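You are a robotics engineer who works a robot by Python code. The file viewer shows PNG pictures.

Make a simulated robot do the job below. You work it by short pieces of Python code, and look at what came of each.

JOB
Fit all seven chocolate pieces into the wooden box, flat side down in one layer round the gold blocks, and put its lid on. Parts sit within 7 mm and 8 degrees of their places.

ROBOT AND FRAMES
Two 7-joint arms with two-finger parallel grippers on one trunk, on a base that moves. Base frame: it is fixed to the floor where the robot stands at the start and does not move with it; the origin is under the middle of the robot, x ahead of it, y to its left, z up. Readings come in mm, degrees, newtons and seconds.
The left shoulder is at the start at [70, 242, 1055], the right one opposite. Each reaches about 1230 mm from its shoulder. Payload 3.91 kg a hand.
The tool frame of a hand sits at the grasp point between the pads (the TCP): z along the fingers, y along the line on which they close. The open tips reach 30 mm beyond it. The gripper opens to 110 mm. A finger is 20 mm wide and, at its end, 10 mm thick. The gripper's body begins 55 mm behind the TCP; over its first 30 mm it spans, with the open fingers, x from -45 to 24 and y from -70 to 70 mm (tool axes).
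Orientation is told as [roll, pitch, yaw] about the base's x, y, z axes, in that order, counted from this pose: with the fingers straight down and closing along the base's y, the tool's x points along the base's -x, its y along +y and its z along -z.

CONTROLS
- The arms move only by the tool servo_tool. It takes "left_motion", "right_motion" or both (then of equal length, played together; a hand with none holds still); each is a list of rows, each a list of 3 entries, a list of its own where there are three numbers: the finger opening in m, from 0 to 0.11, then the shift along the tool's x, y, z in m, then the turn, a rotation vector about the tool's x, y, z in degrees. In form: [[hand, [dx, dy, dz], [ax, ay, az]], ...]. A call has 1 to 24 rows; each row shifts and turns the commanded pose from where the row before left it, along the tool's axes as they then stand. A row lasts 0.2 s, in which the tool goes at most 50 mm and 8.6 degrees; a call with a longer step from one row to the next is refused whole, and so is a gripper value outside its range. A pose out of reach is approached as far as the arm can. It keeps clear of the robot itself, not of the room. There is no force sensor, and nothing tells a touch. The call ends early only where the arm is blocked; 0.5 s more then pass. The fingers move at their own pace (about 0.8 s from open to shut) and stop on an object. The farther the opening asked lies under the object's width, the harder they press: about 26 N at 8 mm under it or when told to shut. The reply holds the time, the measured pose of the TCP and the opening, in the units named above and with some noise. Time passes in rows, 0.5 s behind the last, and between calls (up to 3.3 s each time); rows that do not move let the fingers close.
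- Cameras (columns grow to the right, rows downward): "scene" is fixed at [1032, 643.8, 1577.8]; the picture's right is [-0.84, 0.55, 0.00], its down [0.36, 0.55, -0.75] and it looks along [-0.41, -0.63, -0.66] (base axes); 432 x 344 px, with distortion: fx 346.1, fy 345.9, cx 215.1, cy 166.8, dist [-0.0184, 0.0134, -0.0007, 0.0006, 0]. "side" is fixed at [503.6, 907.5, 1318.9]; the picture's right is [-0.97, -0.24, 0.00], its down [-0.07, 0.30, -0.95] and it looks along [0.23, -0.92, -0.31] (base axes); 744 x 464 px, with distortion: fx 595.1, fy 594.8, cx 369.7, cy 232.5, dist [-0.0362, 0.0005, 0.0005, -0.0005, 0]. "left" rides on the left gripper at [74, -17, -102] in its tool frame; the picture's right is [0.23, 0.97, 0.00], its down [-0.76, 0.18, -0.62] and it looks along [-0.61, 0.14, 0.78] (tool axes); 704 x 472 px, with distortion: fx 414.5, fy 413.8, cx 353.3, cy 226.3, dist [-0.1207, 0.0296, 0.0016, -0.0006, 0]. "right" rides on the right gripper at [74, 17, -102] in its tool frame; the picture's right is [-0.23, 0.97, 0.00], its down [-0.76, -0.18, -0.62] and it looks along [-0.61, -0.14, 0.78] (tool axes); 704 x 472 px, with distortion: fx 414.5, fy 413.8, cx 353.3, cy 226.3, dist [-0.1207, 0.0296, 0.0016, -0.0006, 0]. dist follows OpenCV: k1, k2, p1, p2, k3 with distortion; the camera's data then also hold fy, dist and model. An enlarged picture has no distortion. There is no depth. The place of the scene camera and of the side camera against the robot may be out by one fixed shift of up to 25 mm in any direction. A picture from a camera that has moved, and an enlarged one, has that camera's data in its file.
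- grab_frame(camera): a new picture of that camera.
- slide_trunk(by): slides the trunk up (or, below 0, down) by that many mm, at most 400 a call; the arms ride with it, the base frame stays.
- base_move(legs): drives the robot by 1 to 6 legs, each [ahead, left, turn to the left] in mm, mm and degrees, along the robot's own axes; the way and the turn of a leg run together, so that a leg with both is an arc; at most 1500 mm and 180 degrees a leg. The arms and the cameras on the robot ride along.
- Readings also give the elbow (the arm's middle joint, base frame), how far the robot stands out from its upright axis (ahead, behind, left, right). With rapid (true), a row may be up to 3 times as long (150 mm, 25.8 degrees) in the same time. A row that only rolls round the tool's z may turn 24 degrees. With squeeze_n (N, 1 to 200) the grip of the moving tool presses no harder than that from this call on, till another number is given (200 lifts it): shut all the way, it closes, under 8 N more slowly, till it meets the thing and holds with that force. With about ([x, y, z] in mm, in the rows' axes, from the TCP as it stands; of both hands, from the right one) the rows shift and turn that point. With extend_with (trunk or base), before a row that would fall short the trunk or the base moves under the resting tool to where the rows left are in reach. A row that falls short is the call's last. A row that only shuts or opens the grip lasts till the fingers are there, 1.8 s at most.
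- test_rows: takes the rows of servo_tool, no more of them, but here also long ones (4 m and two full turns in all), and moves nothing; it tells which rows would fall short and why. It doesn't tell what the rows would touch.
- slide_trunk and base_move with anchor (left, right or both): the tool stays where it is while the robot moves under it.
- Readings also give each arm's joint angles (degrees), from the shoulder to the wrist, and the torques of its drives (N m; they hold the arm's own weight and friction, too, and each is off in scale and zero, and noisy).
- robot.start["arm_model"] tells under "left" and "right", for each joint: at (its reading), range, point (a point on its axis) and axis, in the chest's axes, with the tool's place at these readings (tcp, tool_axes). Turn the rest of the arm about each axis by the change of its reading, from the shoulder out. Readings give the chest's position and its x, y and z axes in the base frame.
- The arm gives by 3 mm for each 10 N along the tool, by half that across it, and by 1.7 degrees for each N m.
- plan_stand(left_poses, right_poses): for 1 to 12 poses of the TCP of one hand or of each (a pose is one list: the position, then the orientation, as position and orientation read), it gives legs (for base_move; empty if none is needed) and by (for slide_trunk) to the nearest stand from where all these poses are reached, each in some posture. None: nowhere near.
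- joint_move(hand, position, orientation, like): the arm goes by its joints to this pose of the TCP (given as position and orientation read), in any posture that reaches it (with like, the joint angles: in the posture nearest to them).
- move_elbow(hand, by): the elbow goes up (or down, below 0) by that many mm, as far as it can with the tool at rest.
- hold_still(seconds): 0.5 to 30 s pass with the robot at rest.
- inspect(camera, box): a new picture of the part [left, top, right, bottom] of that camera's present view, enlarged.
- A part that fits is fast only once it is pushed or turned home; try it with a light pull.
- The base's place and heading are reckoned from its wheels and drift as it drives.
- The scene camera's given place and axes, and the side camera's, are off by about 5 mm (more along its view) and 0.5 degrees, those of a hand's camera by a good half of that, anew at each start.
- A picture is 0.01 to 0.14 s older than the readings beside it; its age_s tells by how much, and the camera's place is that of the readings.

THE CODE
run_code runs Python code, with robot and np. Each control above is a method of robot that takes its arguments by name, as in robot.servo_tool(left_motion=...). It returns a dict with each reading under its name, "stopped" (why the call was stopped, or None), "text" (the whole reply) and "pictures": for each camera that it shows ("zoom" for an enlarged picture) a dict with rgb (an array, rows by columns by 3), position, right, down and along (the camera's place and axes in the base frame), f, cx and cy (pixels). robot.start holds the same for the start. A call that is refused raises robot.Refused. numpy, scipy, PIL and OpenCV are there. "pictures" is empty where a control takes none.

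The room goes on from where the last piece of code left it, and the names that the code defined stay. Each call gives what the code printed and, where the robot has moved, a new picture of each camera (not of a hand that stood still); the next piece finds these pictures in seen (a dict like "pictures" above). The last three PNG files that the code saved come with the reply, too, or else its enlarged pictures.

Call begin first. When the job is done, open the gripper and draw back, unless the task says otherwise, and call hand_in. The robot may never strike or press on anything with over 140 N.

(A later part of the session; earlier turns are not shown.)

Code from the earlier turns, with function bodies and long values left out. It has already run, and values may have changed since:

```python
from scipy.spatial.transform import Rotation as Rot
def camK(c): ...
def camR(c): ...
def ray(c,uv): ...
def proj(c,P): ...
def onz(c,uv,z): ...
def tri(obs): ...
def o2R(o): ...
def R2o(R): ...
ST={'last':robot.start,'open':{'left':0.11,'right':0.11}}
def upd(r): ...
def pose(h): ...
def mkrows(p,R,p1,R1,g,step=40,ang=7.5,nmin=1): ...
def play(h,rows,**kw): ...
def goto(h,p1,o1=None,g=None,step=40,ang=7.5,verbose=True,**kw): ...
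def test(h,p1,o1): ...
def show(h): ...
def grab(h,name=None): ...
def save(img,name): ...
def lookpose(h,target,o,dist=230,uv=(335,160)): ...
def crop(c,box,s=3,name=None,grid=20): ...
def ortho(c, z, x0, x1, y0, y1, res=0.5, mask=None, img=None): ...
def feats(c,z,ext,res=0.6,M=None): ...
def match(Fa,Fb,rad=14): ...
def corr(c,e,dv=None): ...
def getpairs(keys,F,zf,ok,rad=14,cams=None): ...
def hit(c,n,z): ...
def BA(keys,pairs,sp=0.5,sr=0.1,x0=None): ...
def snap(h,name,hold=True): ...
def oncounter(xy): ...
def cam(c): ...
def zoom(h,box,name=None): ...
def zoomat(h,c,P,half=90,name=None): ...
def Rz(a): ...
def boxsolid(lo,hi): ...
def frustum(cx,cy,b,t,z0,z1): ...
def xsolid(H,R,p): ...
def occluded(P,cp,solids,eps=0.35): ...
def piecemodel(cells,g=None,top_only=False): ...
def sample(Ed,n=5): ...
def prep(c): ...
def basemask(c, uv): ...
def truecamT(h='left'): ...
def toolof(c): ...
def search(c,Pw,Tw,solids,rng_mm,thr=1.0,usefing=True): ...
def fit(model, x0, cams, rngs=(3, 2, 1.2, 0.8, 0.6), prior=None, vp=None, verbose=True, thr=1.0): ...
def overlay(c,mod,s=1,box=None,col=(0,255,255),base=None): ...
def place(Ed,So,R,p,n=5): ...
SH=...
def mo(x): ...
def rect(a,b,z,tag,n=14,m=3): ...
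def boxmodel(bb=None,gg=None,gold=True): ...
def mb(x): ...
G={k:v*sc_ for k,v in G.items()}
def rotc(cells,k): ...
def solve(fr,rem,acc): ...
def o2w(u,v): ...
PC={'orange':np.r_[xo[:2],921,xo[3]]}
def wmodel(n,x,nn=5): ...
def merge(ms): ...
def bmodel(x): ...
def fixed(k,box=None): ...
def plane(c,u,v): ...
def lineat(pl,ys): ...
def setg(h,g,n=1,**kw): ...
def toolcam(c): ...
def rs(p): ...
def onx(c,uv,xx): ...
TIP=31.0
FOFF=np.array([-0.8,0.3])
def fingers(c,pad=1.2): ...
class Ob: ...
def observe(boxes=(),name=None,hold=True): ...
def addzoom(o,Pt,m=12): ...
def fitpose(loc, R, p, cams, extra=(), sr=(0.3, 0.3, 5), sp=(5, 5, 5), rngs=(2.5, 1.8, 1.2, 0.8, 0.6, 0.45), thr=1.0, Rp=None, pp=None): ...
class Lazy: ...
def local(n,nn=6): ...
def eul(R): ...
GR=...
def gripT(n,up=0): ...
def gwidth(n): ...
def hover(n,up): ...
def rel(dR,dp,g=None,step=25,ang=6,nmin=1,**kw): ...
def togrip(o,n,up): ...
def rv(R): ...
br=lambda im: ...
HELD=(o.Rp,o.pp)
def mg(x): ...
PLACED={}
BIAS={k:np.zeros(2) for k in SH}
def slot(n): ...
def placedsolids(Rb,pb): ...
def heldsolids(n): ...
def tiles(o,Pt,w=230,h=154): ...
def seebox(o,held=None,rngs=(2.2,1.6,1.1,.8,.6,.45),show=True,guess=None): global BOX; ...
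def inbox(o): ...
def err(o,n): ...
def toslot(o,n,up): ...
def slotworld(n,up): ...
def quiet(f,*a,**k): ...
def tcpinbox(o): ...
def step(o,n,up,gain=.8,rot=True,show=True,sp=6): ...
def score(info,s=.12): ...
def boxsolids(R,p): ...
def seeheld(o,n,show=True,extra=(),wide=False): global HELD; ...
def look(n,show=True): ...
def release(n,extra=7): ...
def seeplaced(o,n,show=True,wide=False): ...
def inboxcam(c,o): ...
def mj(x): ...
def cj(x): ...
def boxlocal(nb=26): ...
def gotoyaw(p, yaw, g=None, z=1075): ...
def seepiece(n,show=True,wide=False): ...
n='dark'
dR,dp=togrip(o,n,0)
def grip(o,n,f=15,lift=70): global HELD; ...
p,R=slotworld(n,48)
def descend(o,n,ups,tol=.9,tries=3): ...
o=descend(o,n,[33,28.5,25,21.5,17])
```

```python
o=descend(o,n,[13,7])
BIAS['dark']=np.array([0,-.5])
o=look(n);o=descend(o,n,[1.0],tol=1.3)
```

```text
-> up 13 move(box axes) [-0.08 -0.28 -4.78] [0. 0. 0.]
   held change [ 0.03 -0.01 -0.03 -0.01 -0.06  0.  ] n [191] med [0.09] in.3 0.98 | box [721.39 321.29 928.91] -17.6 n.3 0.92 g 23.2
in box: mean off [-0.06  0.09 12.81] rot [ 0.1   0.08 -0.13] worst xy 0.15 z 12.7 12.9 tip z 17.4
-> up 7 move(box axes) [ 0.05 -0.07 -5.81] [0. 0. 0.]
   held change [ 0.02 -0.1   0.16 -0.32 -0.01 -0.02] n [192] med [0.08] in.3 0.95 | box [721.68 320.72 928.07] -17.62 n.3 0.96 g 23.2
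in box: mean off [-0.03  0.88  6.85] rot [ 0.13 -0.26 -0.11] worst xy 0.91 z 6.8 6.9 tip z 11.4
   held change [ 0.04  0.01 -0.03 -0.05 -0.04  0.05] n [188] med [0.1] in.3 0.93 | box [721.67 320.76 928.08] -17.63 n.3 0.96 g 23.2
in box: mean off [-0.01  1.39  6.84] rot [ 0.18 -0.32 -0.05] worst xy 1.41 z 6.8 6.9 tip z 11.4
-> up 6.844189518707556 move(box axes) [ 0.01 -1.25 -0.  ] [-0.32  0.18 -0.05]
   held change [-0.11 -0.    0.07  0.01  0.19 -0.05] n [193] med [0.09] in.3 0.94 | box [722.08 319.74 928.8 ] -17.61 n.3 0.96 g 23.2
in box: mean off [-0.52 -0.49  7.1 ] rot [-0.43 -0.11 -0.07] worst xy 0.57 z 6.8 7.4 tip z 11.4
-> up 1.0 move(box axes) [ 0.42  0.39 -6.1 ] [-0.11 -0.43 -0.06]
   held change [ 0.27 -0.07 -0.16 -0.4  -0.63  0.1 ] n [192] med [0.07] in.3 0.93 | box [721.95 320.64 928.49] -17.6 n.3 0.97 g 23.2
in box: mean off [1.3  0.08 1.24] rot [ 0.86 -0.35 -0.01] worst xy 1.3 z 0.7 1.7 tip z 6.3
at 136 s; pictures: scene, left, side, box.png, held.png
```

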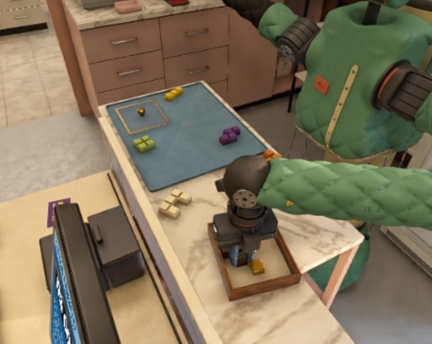

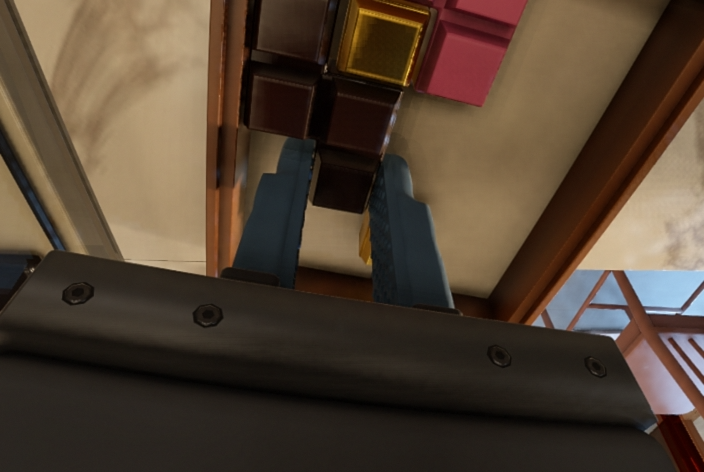

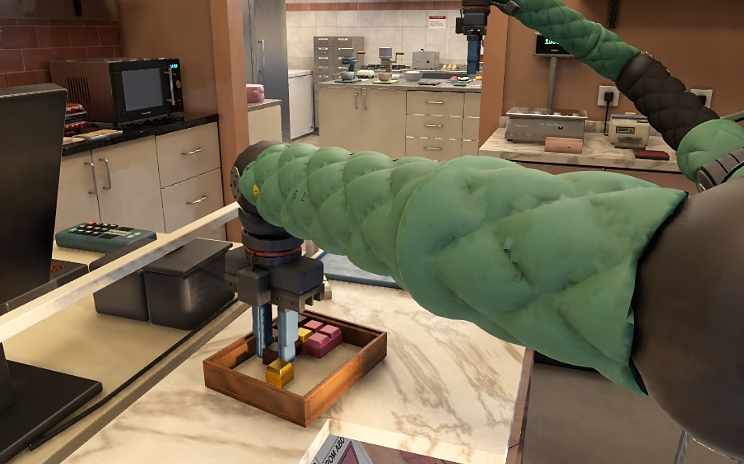

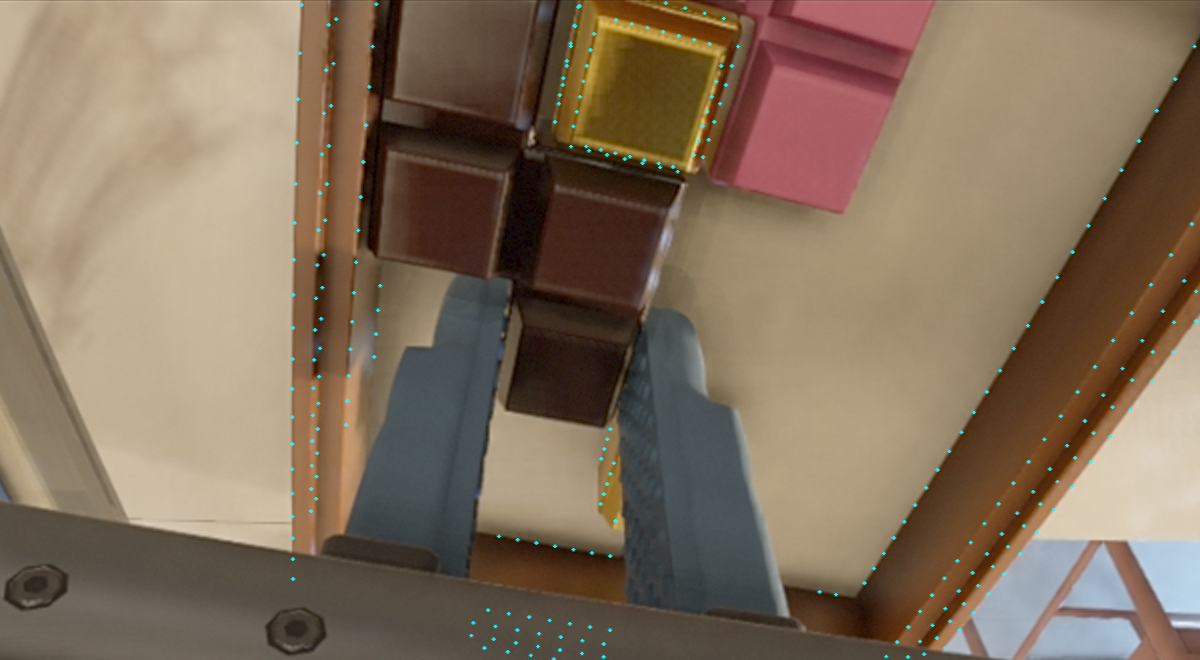

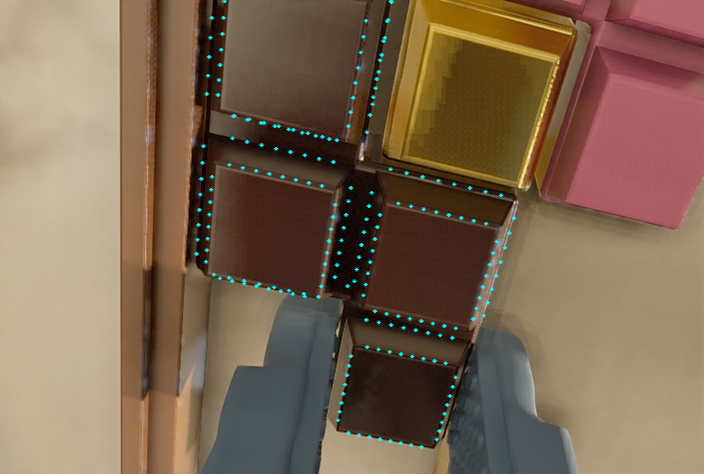

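```python
def settle(o,n,up=.8,tol=.5,tries=4):
    for k in range(tries):
        if np.abs(o.d[:,:2].mean(0)).max()<=tol: break
        o=step(o,n,up,gain=1 if k==0 else .8,rot=False)
    return o
def letgo(o,n,extra=6,lift=35):
    PLACED[n]=inbox(o);release(n,extra);rel(np.eye(3),[0,0,-lift],step=12)
    R,p=PLACED[n];p=p.copy();p[2]=0;PLACED[n]=(R,p)
    o=observe();seebox(o);o.d=seeplaced(o,n);return o
o=settle(o,n,1.0)
if np.abs(o.d[:,:2]).max()<.9: o=letgo(o,n,5)
```

```text
-> up 1.0 move(box axes) [-1.3  -0.08 -0.24] [0. 0. 0.]
   held change [-0.02 -0.02  0.06 -0.04 -0.04 -0.02] n [193] med [0.08] in.3 0.94 | box [722.81 320.72 928.76] -17.61 n.3 0.97 g 23.2
in box: mean off [0.25 0.05 1.45] rot [ 0.96 -0.45 -0.  ] worst xy 0.25 z 0.9 1.9 tip z 6.5
box world [722.21 320.38 929.17] [  0.18  -0.14 -17.76] n [89, 83, 54, 72] med [0.1, 0.09, 0.09, 0.06] in.3 0.90
dark placed: off nominal [-0.19  0.04 -1.55] rot [ 0.58  0.13 -0.03] z -2.0 -1.2 n [218] med [0.09] in.3 0.90
at 140 s; pictures: scene, left, side, box.png, held.png
```

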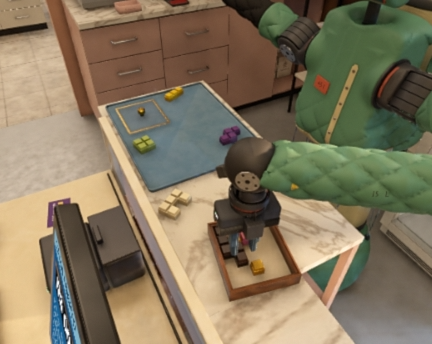

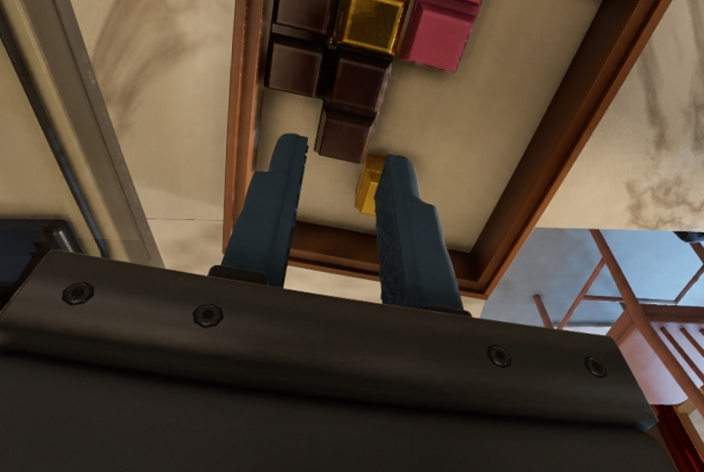

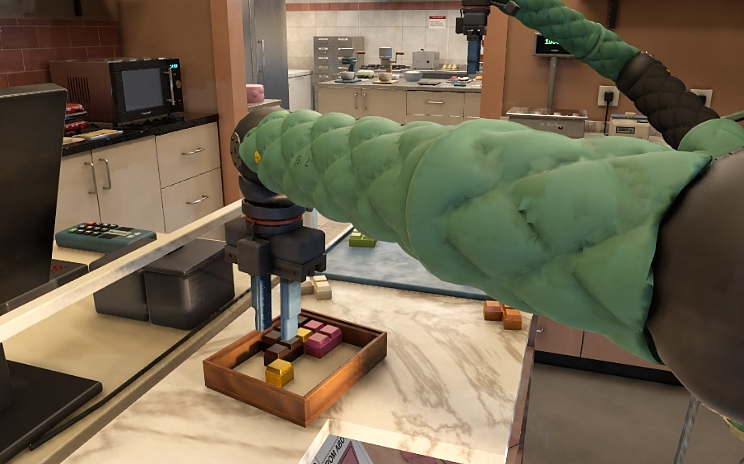

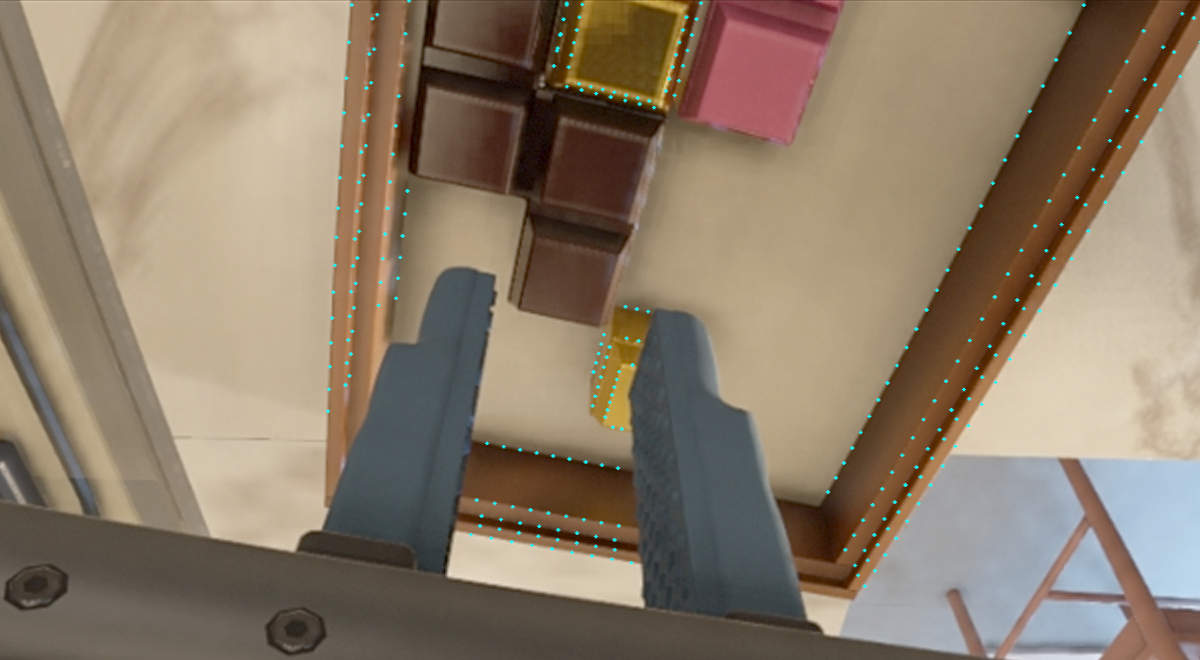

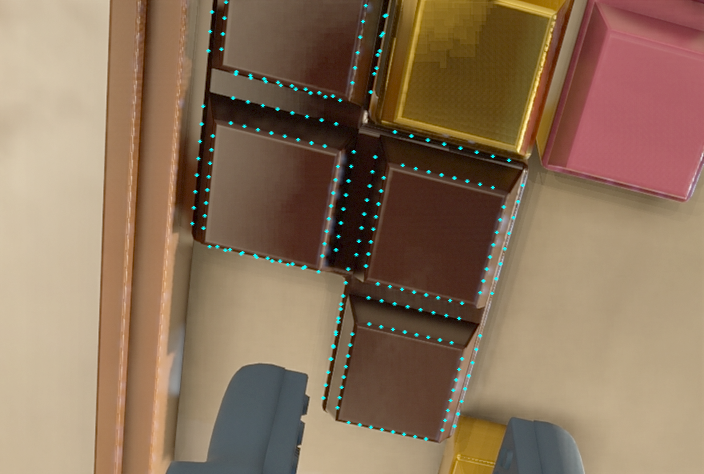

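```python
def seeflat(o,n,show=False):
    R,p=PLACED[n];R=Rz(eul(R)[2]);p=np.r_[p[:2],0];loc=local(n,8)
    ex=[xsolid(H,o.Rb,o.pb) for H in boxmodel()[1]]
    for k,(R2,p2) in PLACED.items():
        if k!=n: ex+=[xsolid(H,o.Rb@R2,o.pb+o.Rb@p2) for H in piecemodel(SH[k])[1]]
    if getattr(o,'held',None): ex+=heldsolids(o.held)
    Rt,pt=o.Rb@R,o.pb+o.Rb@p
    c=[fitpose(loc,Rt,pt,o.t+o.z,sr=(.01,.01,2),sp=(2,2,.01),rngs=rg,extra=ex) for rg in[(.7,.5,.4),(1.6,1.1,.7,.5,.4)]]
    R1,p1,info=max(c,key=lambda q:score(q[2]))
    R,p=o.Rb.T@R1,o.Rb.T@(p1-o.pb)
    Rs,ps=slot(n);ps=ps-np.r_[BIAS[n],0];cs=np.array([[i*G['P'],j*G['P'],0] for i,j in SH[n]]);d=cs@R.T+p-(cs@Rs.T+ps)
    print(n,'flat: off nominal',d.mean(0)[:2],'yaw',rv(R@Rs.T)[2].round(2),info['txt'])
    if sum(info['n'])>40: PLACED[n]=(R,p)
    return d
seeflat(o,'dark');seeflat(o,'pink')
BOX=np.array([721.9,320.0,928.7,-17.65])
n='yellow';p,R=hover(n,55)
gotoyaw(p,PC[n][3]+GR[n][1],g=(gwidth(n)+9)/1000)
o=seepiece(n,wide=True);dR,dp=togrip(o,n,22);print(dp,rv(dR))
```

```text
dark flat: off nominal [-0.31 -0.59] yaw -0.23 n [207, 12, 0, 0, 213] med [0.08, 0.07, None, None, 0.09] in.3 0.88
pink flat: off nominal [-0.14  1.03] yaw 0.31 n [41, 0, 43, 0, 52] med [0.07, None, 0.1, None, 0.08] in.3 1.00
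left t 146.0 p [556.0, -342.4, 1018.3] o [0.0, 0.0, -69.0] g 82.2 q [109.3, -4.4, -90.8, 93.8, 108.5, -86.3, 28.5] elb [575.1, 163.8, 1233.6]
yellow world [ 552.93 -344.17  925.25] [-0.02  0.05 20.38] n [216] med [0.05] in.3 1.00
[ 0.01 -4.28 34.12] [0.06 0.03 0.56]
at 146 s; pictures: scene, left, side, fit.png
```

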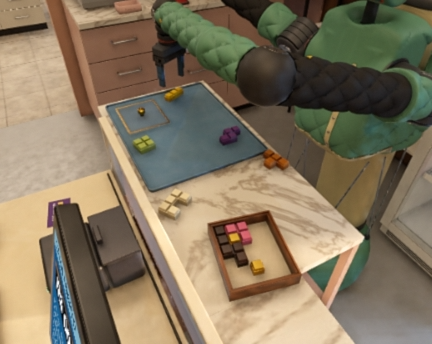

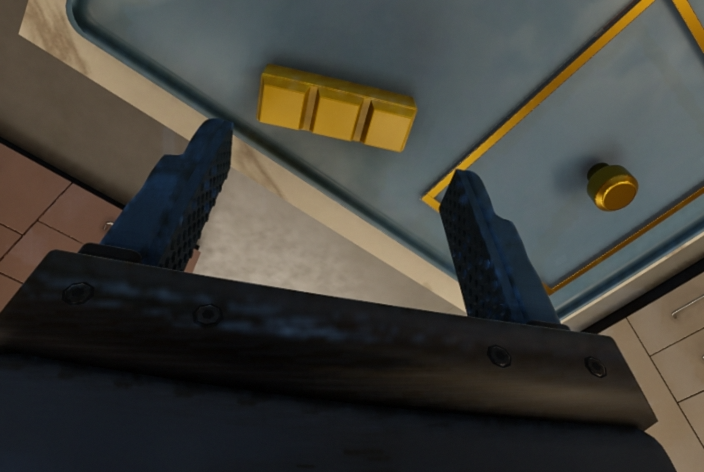

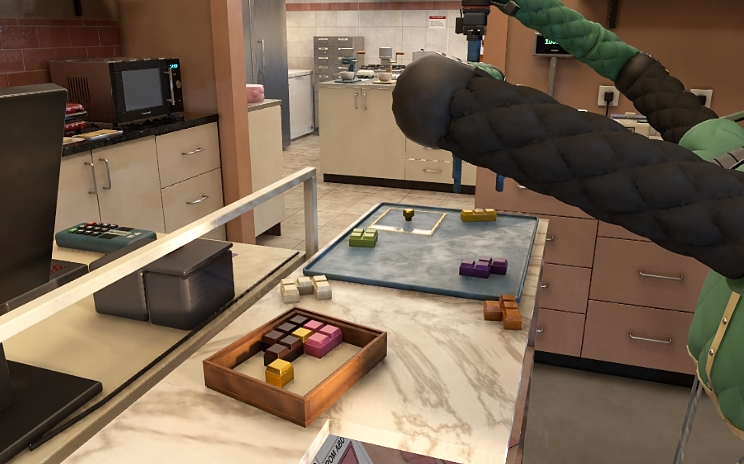

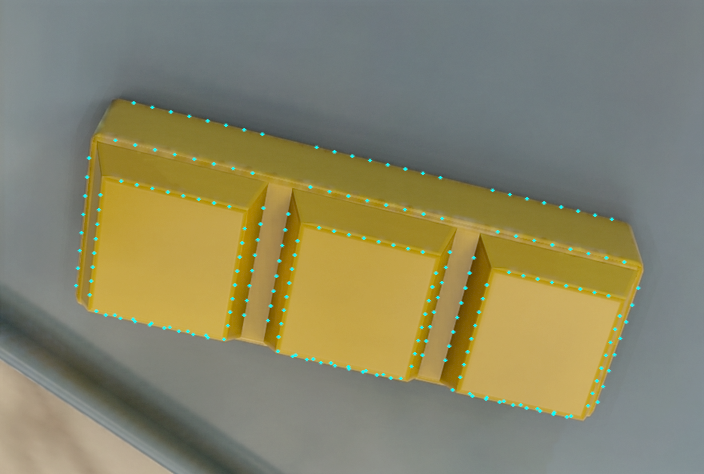

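```python
cw=cam(o.raw)
L=onz(cw,[(150,72),(400,226)],927);print(L)
Rt,pt=gripT(n);x_=PC[n]
cs=np.array([[FOFF[0]+a,FOFF[1]-82/2-10,TIP] for a in(-10,10)])@Rt.T+pt;cs=cs@Rz(x_[3]).T+x_[:3]
d=L[1]-L[0];d/=np.linalg.norm(d);cl=np.cross(d,cs-L[0])[:,2];print(cs,cl)
def approach(o,n,ups=(20,8,0)):
    for up in ups:
        dR,dp=togrip(o,n,up)
        if np.linalg.norm(rv(dR))<.5: dR=np.eye(3)
        rel(dR,dp,step=25 if up>15 else 8)
        o=seepiece(n);dR,dp=togrip(o,n,up);print('left over',dp,rv(dR))
        if np.abs(dp).max()>2.8: break
    o.dp=dp;o.up=up;return o
if cl.min()>3:
    o=approach(o,n)
    if o.up==0 and np.abs(o.dp).max()<1.5: o=grip(o,n,15)
```

```text
[[ 468.85 -379.31  927.  ]
 [ 626.61 -387.75  927.  ]]
[[ 508.6  -371.3   931.25]
 [ 501.64 -352.55  931.25]] [10.12 28.47]
yellow world [ 553.45 -343.48  925.03] [-0.03 -0.07 20.44] n [193] med [0.04] in.3 0.96
left over [ 0.29  1.12 -1.27] [-0.05 -0.03  0.03]
yellow world [ 552.94 -343.69  925.04] [-0.04 -0.02 20.42] n [192] med [0.03] in.3 0.99
left over [ 0.53  0.5  -0.09] [-0.02  0.01  0.06]
yellow world [ 552.5  -344.04  923.72] [-0.02  0.03 20.39] n [192] med [0.03] in.3 1.00
left over [-0.7   0.84 -0.5 ] [ 0.01 -0.03  0.07]
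opening 73.1 expected 72.7
held: off nominal [ 0.14  0.63 -0.55] [-0.02 -0.25  0.06] change [-1.14  0.1   0.04  0.05  0.25  0.02] n [182] med [0.03] in.3 0.99
opening 73.1
at 154 s; pictures: scene, left, side, fit.png, held.png
```

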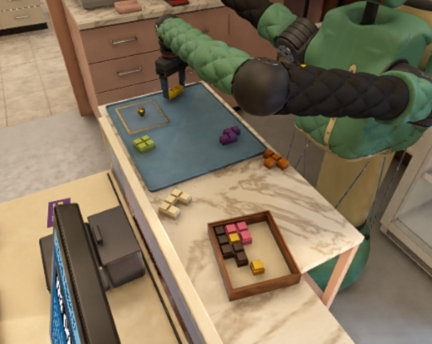

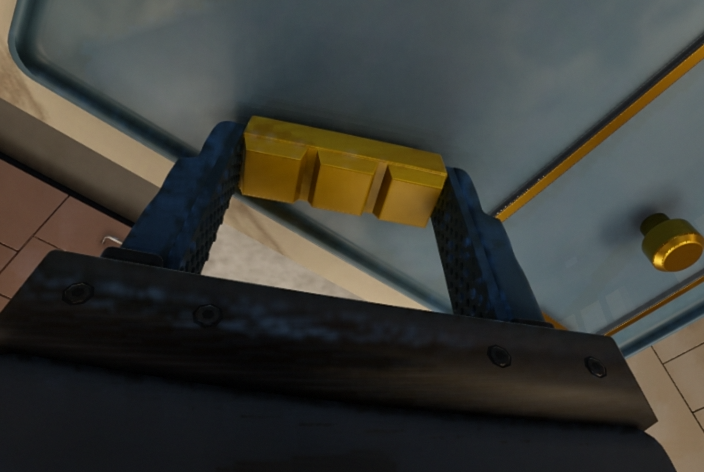

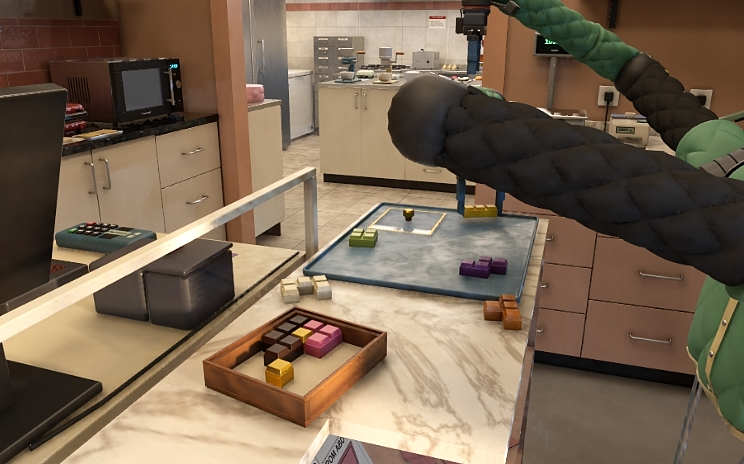

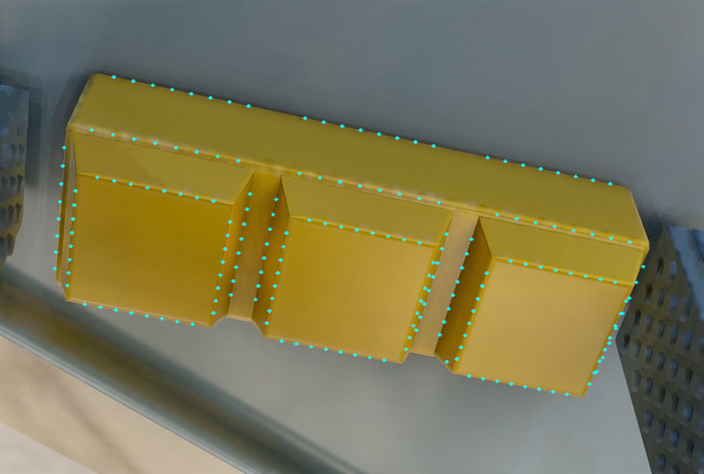

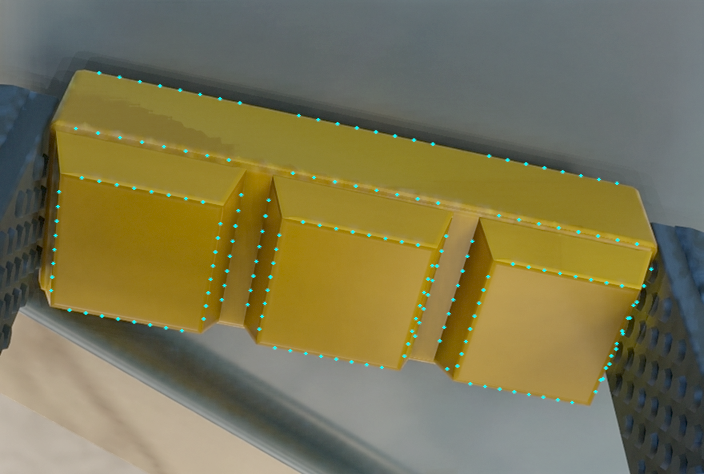

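```python
BIAS['yellow']=np.array([0,0.])
p,R=slotworld(n,48);print(p,R2o(R))
gotoyaw(p,R2o(R)[2])
o=look(n)
o=descend(o,n,[33,28.5])
```

```text
[ 740.93  380.35 1013.15] [   0.25   -0.02 -107.59]
left t 161.4 p [738.0, 379.8, 1013.8] o [0.0, -0.1, -107.5] g 73.1 q [102.7, 61.2, -89.0, 105.1, 99.0, -99.8, -62.7] elb [354.4, 698.8, 1116.0]
   held change [ 0.01  0.01  0.09 -0.12 -0.02 -0.03] n [181] med [0.05] in.3 0.99 | box [721.8  321.12 929.11] -17.67 n.3 0.90 g 73.1
in box: mean off [-2.01 -3.28 48.29] rot [-0.07  0.31  0.11] worst xy 3.33 z 48.1 48.4 tip z 53.6
-> up 33 move(box axes) [  1.61   2.63 -15.29] [-0.31  0.07  0.11]
   held change [ 0.01 -0.02 -0.06  0.04 -0.07  0.06] n [181] med [0.03] in.3 0.99 | box [722.28 320.82 928.31] -17.61 n.3 0.96 g 73.1
in box: mean off [ 1.33  0.42 32.78] rot [-0.37 -0.02  0.12] worst xy 1.33 z 32.8 32.8 tip z 38.2
-> up 28.5 move(box axes) [-1.06 -0.33 -4.28] [0.02 0.37 0.12]
   held change [ 0.01 -0.08 -0.07 -0.08 -0.05  0.02] n [183] med [0.03] in.3 0.99 | box [722.22 320.9  928.43] -17.67 n.3 0.96 g 73.1
in box: mean off [ 0.02 -0.3  28.98] rot [ 0.17 -0.19  0.15] worst xy 0.36 z 28.9 29.1 tip z 34.5
at 164 s; pictures: scene, left, side, box.png, held.png
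```

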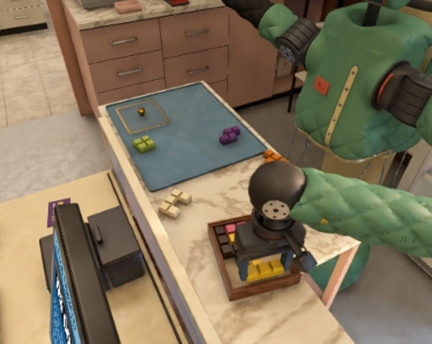

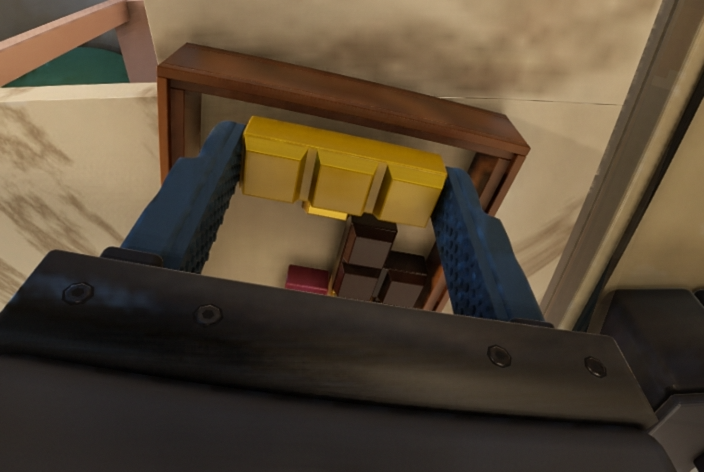

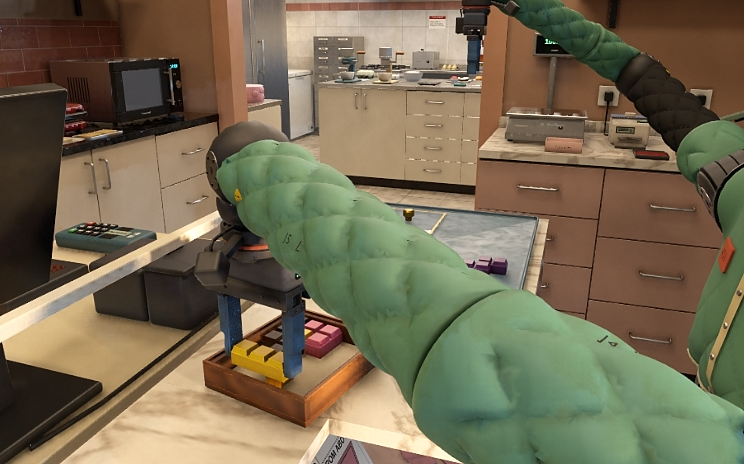

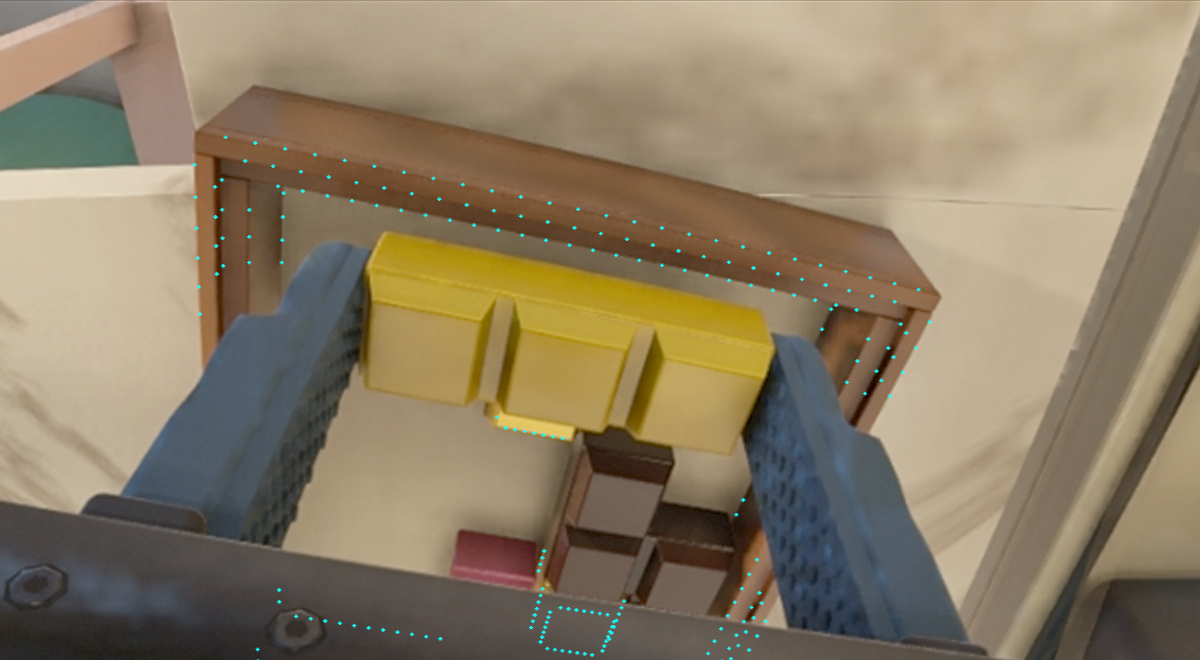

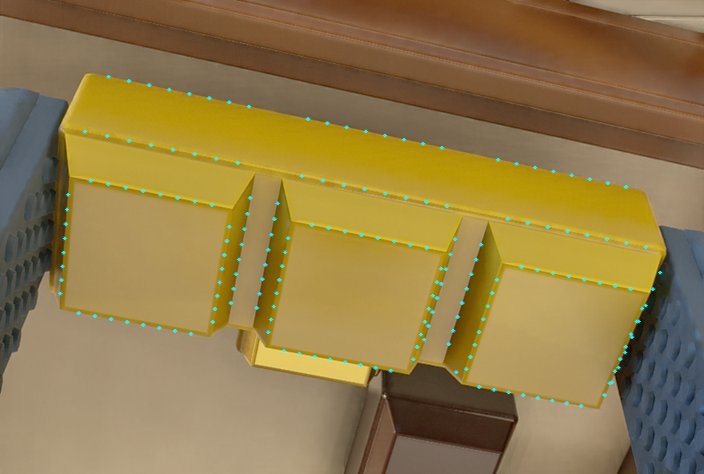

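```python
def step(o,n,up,gain=.8,rot=True,show=True,sp=6):
    dR,dp=toslot(o,n,up)
    a=rv(dR);R,p=HELD;cs=np.mean([[i*G['P'],j*G['P'],0] for i,j in SH[n]],axis=0);c=R@cs+p
    dc=dp+dR@c-c
    w=o.Rb.T@dc;w[:2]*=gain;dc=o.Rb@w
    a=np.where(np.abs(a)>([.6,.6,.3] if up<30 else [.25,.25,.15]),a*.85,0)*rot
    dR=Rot.from_rotvec(np.radians(a)).as_matrix()
    dp=dc-(dR@c-c)
    print('-> up',round(up,1),'move(box axes)',w,rv(dR))
    rel(dR,dp,step=sp)
    return look(n,show)
o=descend(o,n,[25,21,17,12.5,7])
if o.d[:,2].mean()<9:
    BIAS[n]=np.array([0,.3]);o.d=err(o,n);o=step(o,n,.9);o=settle(o,n,.8,tol=.45)
    if np.abs(o.d[:,:2]).max()<.9: o=letgo(o,n,5);seeflat(o,n)
```

```text
-> up 25 move(box axes) [-0.02  0.24 -3.98] [0. 0. 0.]
   held change [ 0.02 -0.03  0.   -0.08 -0.02  0.03] n [183] med [0.03] in.3 0.99 | box [721.72 320.34 929.47] -17.7 n.3 0.98 g 73.1
in box: mean off [-0.09  0.53 24.56] rot [ 0.05 -0.21  0.17] worst xy 0.61 z 24.5 24.7 tip z 30.1
-> up 21 move(box axes) [ 0.07 -0.43 -3.56] [0. 0. 0.]
   held change [ 0.01  0.03  0.02  0.04 -0.03  0.02] n [182] med [0.03] in.3 0.99 | box [722.19 321.05 929.13] -17.71 n.3 0.95 g 73.1
in box: mean off [-0.43 -0.72 21.71] rot [ 0.13 -0.25  0.21] worst xy 0.81 z 21.6 21.8 tip z 27.2
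-> up 17 move(box axes) [ 0.34  0.57 -4.71] [0. 0. 0.]
   held change [-0.02  0.05  0.03  0.08  0.09 -0.06] n [155] med [0.04] in.3 0.99 | box [721.28 320.61 929.13] -17.71 n.3 1.00 g 73.1
in box: mean off [-0.21  0.49 17.44] rot [ 0.19 -0.16  0.14] worst xy 0.55 z 17.4 17.5 tip z 22.9
-> up 12.5 move(box axes) [ 0.17 -0.39 -4.94] [0. 0. 0.]
   held change [-0.   -0.02 -0.01 -0.01  0.04 -0.05] n [155] med [0.05] in.3 0.99 | box [721.29 320.06 927.92] -17.71 n.3 0.99 g 73.1
in box: mean off [-0.29  0.96 12.93] rot [ 0.16 -0.12  0.03] worst xy 0.97 z 12.9 13.0 tip z 18.4
-> up 12.9 move(box axes) [ 0.26 -0.86 -0.  ] [0. 0. 0.]
   held change [ 0.    0.    0.01 -0.   -0.01  0.  ] n [154] med [0.05] in.3 1.00 | box [721.67 320.07 928.68] -17.64 n.3 0.99 g 73.1
in box: mean off [ 0.34 -0.23 12.5 ] rot [ 0.21 -0.1   0.08] worst xy 0.34 z 12.5 12.5 tip z 17.9
-> up 7 move(box axes) [-0.27  0.19 -5.5 ] [0. 0. 0.]
   held change [ 0.04  0.33 -0.11  1.79 -0.14  0.12] n [155] med [0.05] in.3 0.99 | box [721.18 320.24 927.87] -17.6 n.3 0.95 g 73.1
in box: mean off [1.26 1.25 6.98] rot [ 2.   -0.27  0.19] worst xy 1.33 z 6.9 7.1 tip z 12.5
CHECK
in box: mean off [1.26 0.95 6.98] rot [ 2.   -0.27  0.19] worst xy 1.27 z 6.9 7.1 tip z 12.5
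-> up 0.9 move(box axes) [-1.01 -0.76 -6.08] [ 0.  -1.7  0. ]
   held change [ 0.02  0.09 -0.06  0.46 -0.1   0.06] n [132] med [0.05] in.3 0.99 | box [721.15 320.4  928.86] -17.78 n.3 0.88 g 73.1
in box: mean off [0.85 0.81 1.11] rot [ 1.04 -0.39  0.4 ] worst xy 0.98 z 0.9 1.3 tip z 6.7
-> up 0.8 move(box axes) [-0.85 -0.81 -0.31] [0. 0. 0.]
   held change [ 0.01  0.04  0.01  0.1  -0.04  0.02] n [133] med [0.05] in.3 0.99 | box [721.97 319.72 928.59] -17.57 n.3 0.99 g 73.1
in box: mean off [-0.63 -0.53  0.61] rot [ 1.23 -0.38  0.23] worst xy 0.63 z 0.4 0.8 tip z 6.2
-> up 0.8 move(box axes) [0.5  0.42 0.19] [0. 0. 0.]
   held change [ 0.    0.03  0.03  0.03 -0.01  0.  ] n [134] med [0.05] in.3 0.99 | box [721.17 320.85 927.92] -17.6 n.3 0.95 g 73.1
in box: mean off [-0.09  0.28  0.29] rot [ 1.26 -0.4   0.23] worst xy 0.38 z 0.1 0.5 tip z 5.9
box world [721.6  320.43 928.5 ] [ -0.01  -0.01 -17.68] n [71, 22, 57, 35] med [0.08, 0.06, 0.03, 0.11] in.3 0.93
yellow placed: off nominal [ 0.23 -0.46 -1.2 ] rot [-0.52 -1.24  0.87] z -1.7 -0.7 n [144] med [0.07] in.3 0.94
yellow flat: off nominal [0.05 0.37] yaw 0.24 n [70, 0, 73, 0, 145] med [0.04, None, 0.04, None, 0.04] in.3 0.90
at 178 s; pictures: scene, left, side, box.png, held.png
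```

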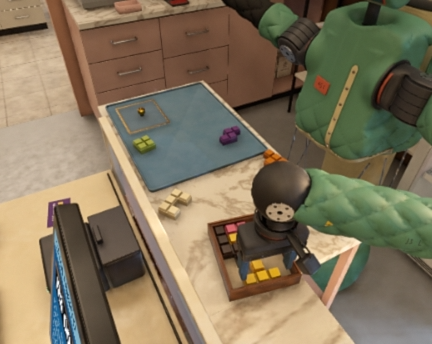

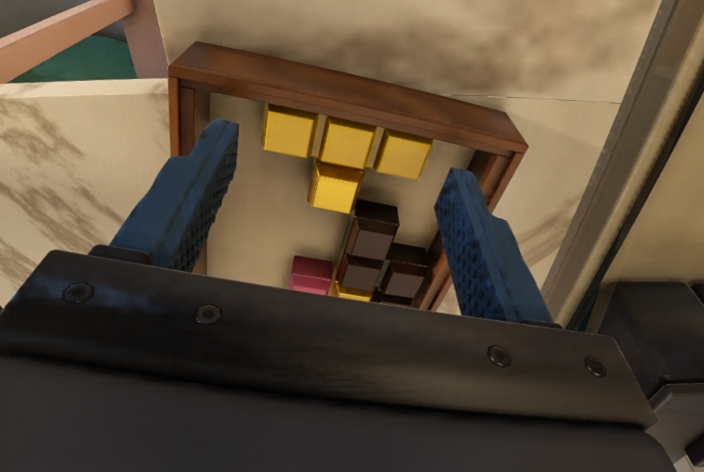

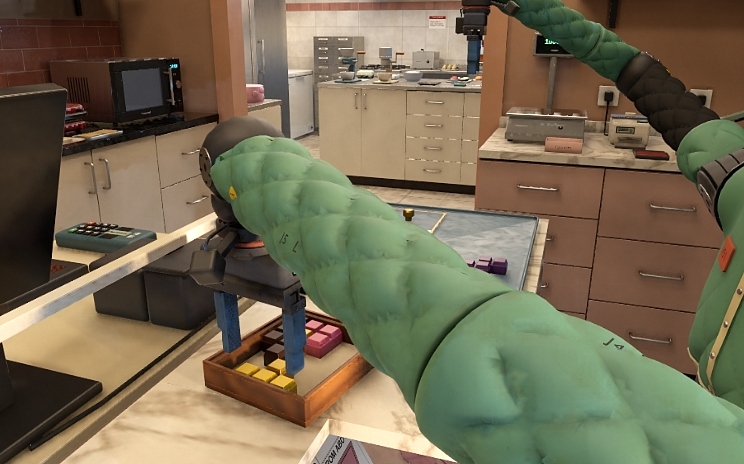

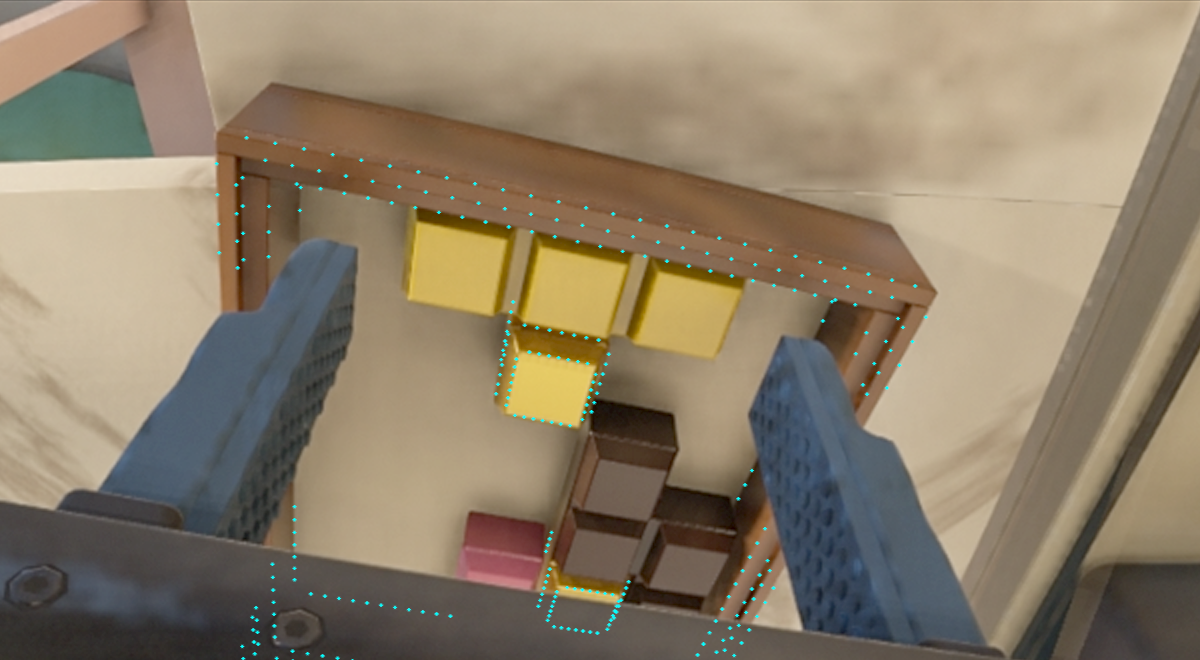

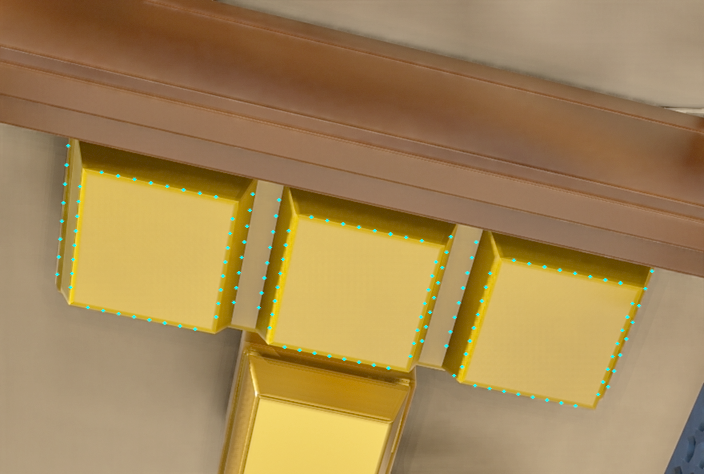

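```python
def survey(yaw,tg=(0,0,15),d=235,g=.11):
    p=lookpose('left',BOX[:3]+Rz(BOX[3])@np.array(tg,float),[0,0,yaw],d,uv=(345,135));gotoyaw(p,yaw,g=g,z=1030)
    o=observe();seebox(o)
    for k in list(PLACED): seeflat(o,k)
    ms=[o.binfo['mod']]+[place(*piecemodel(SH[k]),o.Rb@R,o.pb+o.Rb@p,5) for k,(R,p) in PLACED.items()]
    save(br(overlay(o.full,merge(ms),3,(150,0,560,300))),'box.png')
    return o
o=survey(-107,(0,-10,15));o=survey(-20)
n='cream';p,R=hover(n,55);print(p)
gotoyaw(p,PC[n][3]+GR[n][1],g=(gwidth(n)+12)/1000,z=1045)
o=seepiece(n,wide=True);dR,dp=togrip(o,n,22);print(dp,rv(dR))
```

```text
left t 178.6 p [724.0, 337.5, 1050.7] o [0.0, 0.2, -107.2] g 110.3 q [103.9, 58.6, -86.5, 106.9, 101.1, -102.2, -57.5] elb [373.3, 685.3, 1131.3]
box world [720.32 320.12 929.78] [  0.13  -0.08 -17.57] n [124, 177, 102, 129] med [0.11, 0.05, 0.14, 0.1] in.3 0.89
pink flat: off nominal [-0.47  0.34] yaw -0.19 n [0, 192, 0, 33] med [None, 0.08, None, 0.09] in.3 0.92
dark flat: off nominal [-0.48 -0.65] yaw -0.33 n [37, 45, 78, 231] med [0.13, 0.05, 0.12, 0.09] in.3 0.94
yellow flat: off nominal [0.17 1.01] yaw 0.28 n [53, 0, 89, 0] med [0.07, None, 0.07, None] in.3 0.96
left t 182.2 p [698.3, 326.6, 1054.2] o [0.0, 0.0, -19.6] g 110.3 q [107.9, 59.8, -90.7, 110.6, 103.4, -100.3, 32.4] elb [360.2, 691.2, 1149.6]
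box world [722.52 320.64 928.91] [  0.09  -0.01 -17.65] n [74, 156, 101, 167] med [0.13, 0.05, 0.11, 0.07] in.3 0.83
pink flat: off nominal [-0.38  0.47] yaw -0.1 n [105, 80, 0, 0] med [0.1, 0.07, None, None] in.3 0.95
dark flat: off nominal [-0.33 -1.16] yaw -0.23 n [0, 271, 0, 37] med [None, 0.08, None, 0.06] in.3 0.86
yellow flat: off nominal [0.02 0.8 ] yaw 0.24 n [0, 0, 63, 127] med [None, None, 0.09, 0.06] in.3 0.98
[ 766.84   94.75 1012.34]
left t 185.1 p [765.1, 92.4, 1013.7] o [0.1, -0.3, 28.0] g 59.9 q [106.6, 36.1, -95.0, 101.3, 103.4, -91.9, 92.9] elb [510.4, 529.1, 1181.7]
cream world [793.95  98.32 922.05] [-0.12 -0.18 28.11] n [311] med [0.07] in.3 0.93
[-3.64  3.45 34.43] [ 0.17  0.08 -0.13]
at 186 s; pictures: scene, left, side, box.png, fit.png
```

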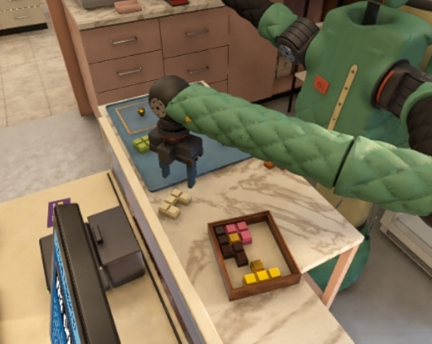

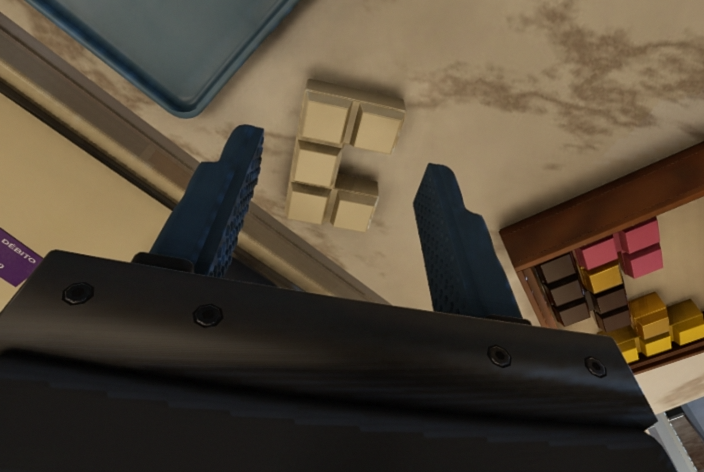

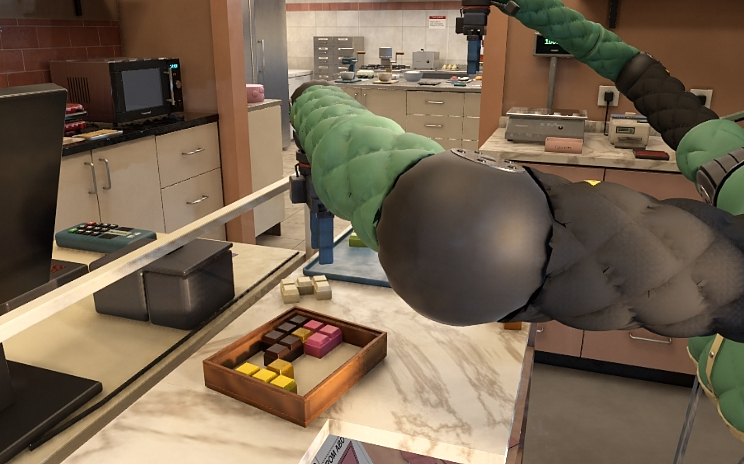

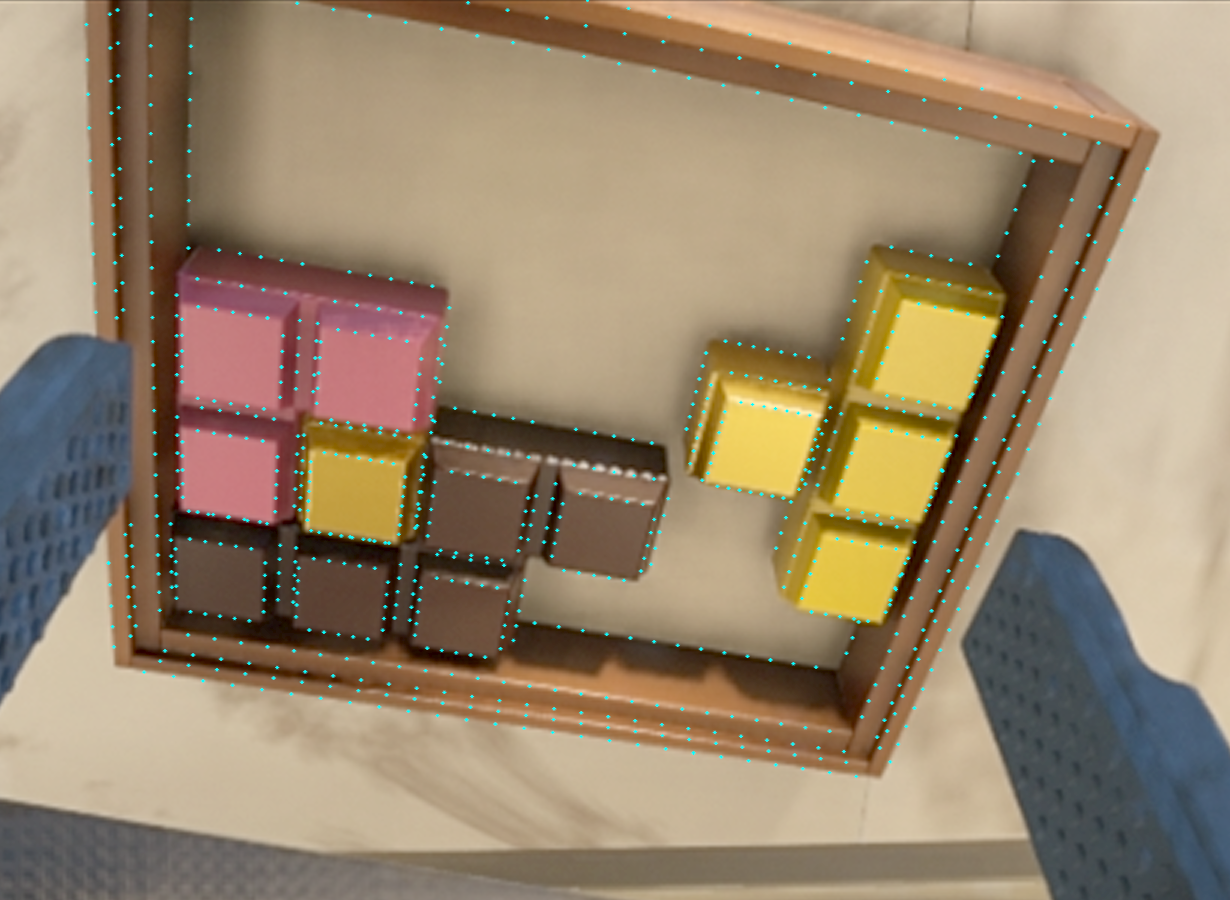

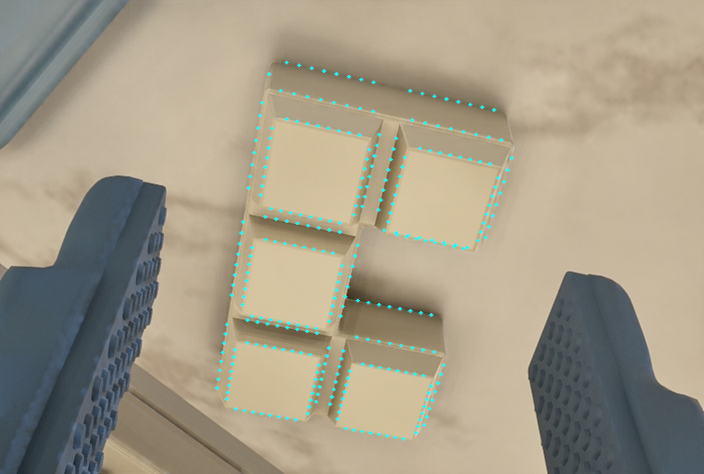

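```python
def seeheld(o,n,show=True,extra=(),wide=False):
    global HELD,HREF
    loc=local(n,8);R,p=HELD
    z=addzoom(o,loc[0]@R.T+p,14)
    c=[fitpose(loc,R,p,[z],sr=(1,1,1.5),sp=(1.5,1.5,1.5),rngs=rg,extra=extra) for rg in[(.6,.45,.35),(1.8,1.2,.8,.5,.35)]+([(3.5,2.5,1.8,1.2,.8,.5,.35)] if wide else [])]
    R1,p1,info=max(c,key=lambda q:score(q[2]))
    if HREF is not None:
        # keep the first, unobstructed measurement unless the picture clearly says that the piece has moved in the grip
        k=fitpose(loc,*HREF,[z],sr=(.05,.05,.05),sp=(.03,.03,.03),rngs=(.4,.35),extra=extra)
        sa,sb=score(k[2],.17),score(info,.17)
        if sa>.86*sb: R1,p1,info=k;info['txt']+=f' kept {sa:.0f}/{sb:.0f}';info['x']=np.zeros(6)
        else: info['txt']+=f' MOVED {sa:.0f}/{sb:.0f}'
    Rt,pt=gripT(n);print('held: off nominal',(R1.T@(-p1)-pt),rv(R1.T@Rt.T),'change',info['x'],info['txt'])
    HELD=(R1,p1);o.hz=z;o.hinfo=info
    if show: save(br(overlay(z,info['mod'])),'held.png')
HREF=None
o=approach(o,n)
if o.up==0 and np.abs(o.dp).max()<1.5: o=grip(o,n,22)
```

```text
cream world [794.03  98.31 920.69] [ 0.05  0.08 28.23] n [302] med [0.06] in.3 0.97
left over [-0.93  0.09  1.64] [ 0.01  0.35 -0.19]
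cream world [794.87  99.21 920.46] [ 0.02 -0.08 28.12] n [279] med [0.05] in.3 0.95
left over [ 0.68 -0.54 -1.03] [ 0.1   0.21 -0.16]
cream world [794.38  97.66 920.27] [-0.07 -0.01 28.15] n [251] med [0.04] in.3 0.92
left over [-0.25  0.61  1.05] [ 0.15  0.21 -0.17]
opening 48.0 expected 48.0
held: off nominal [-0.39  0.12  0.26] [ 0.27 -0.46 -0.44] change [ 0.04 -0.69  0.71 -0.12  0.25  0.27] n [227] med [0.04] in.3 0.95
opening 48.0
at 192 s; pictures: scene, left, side, fit.png, held.png
```

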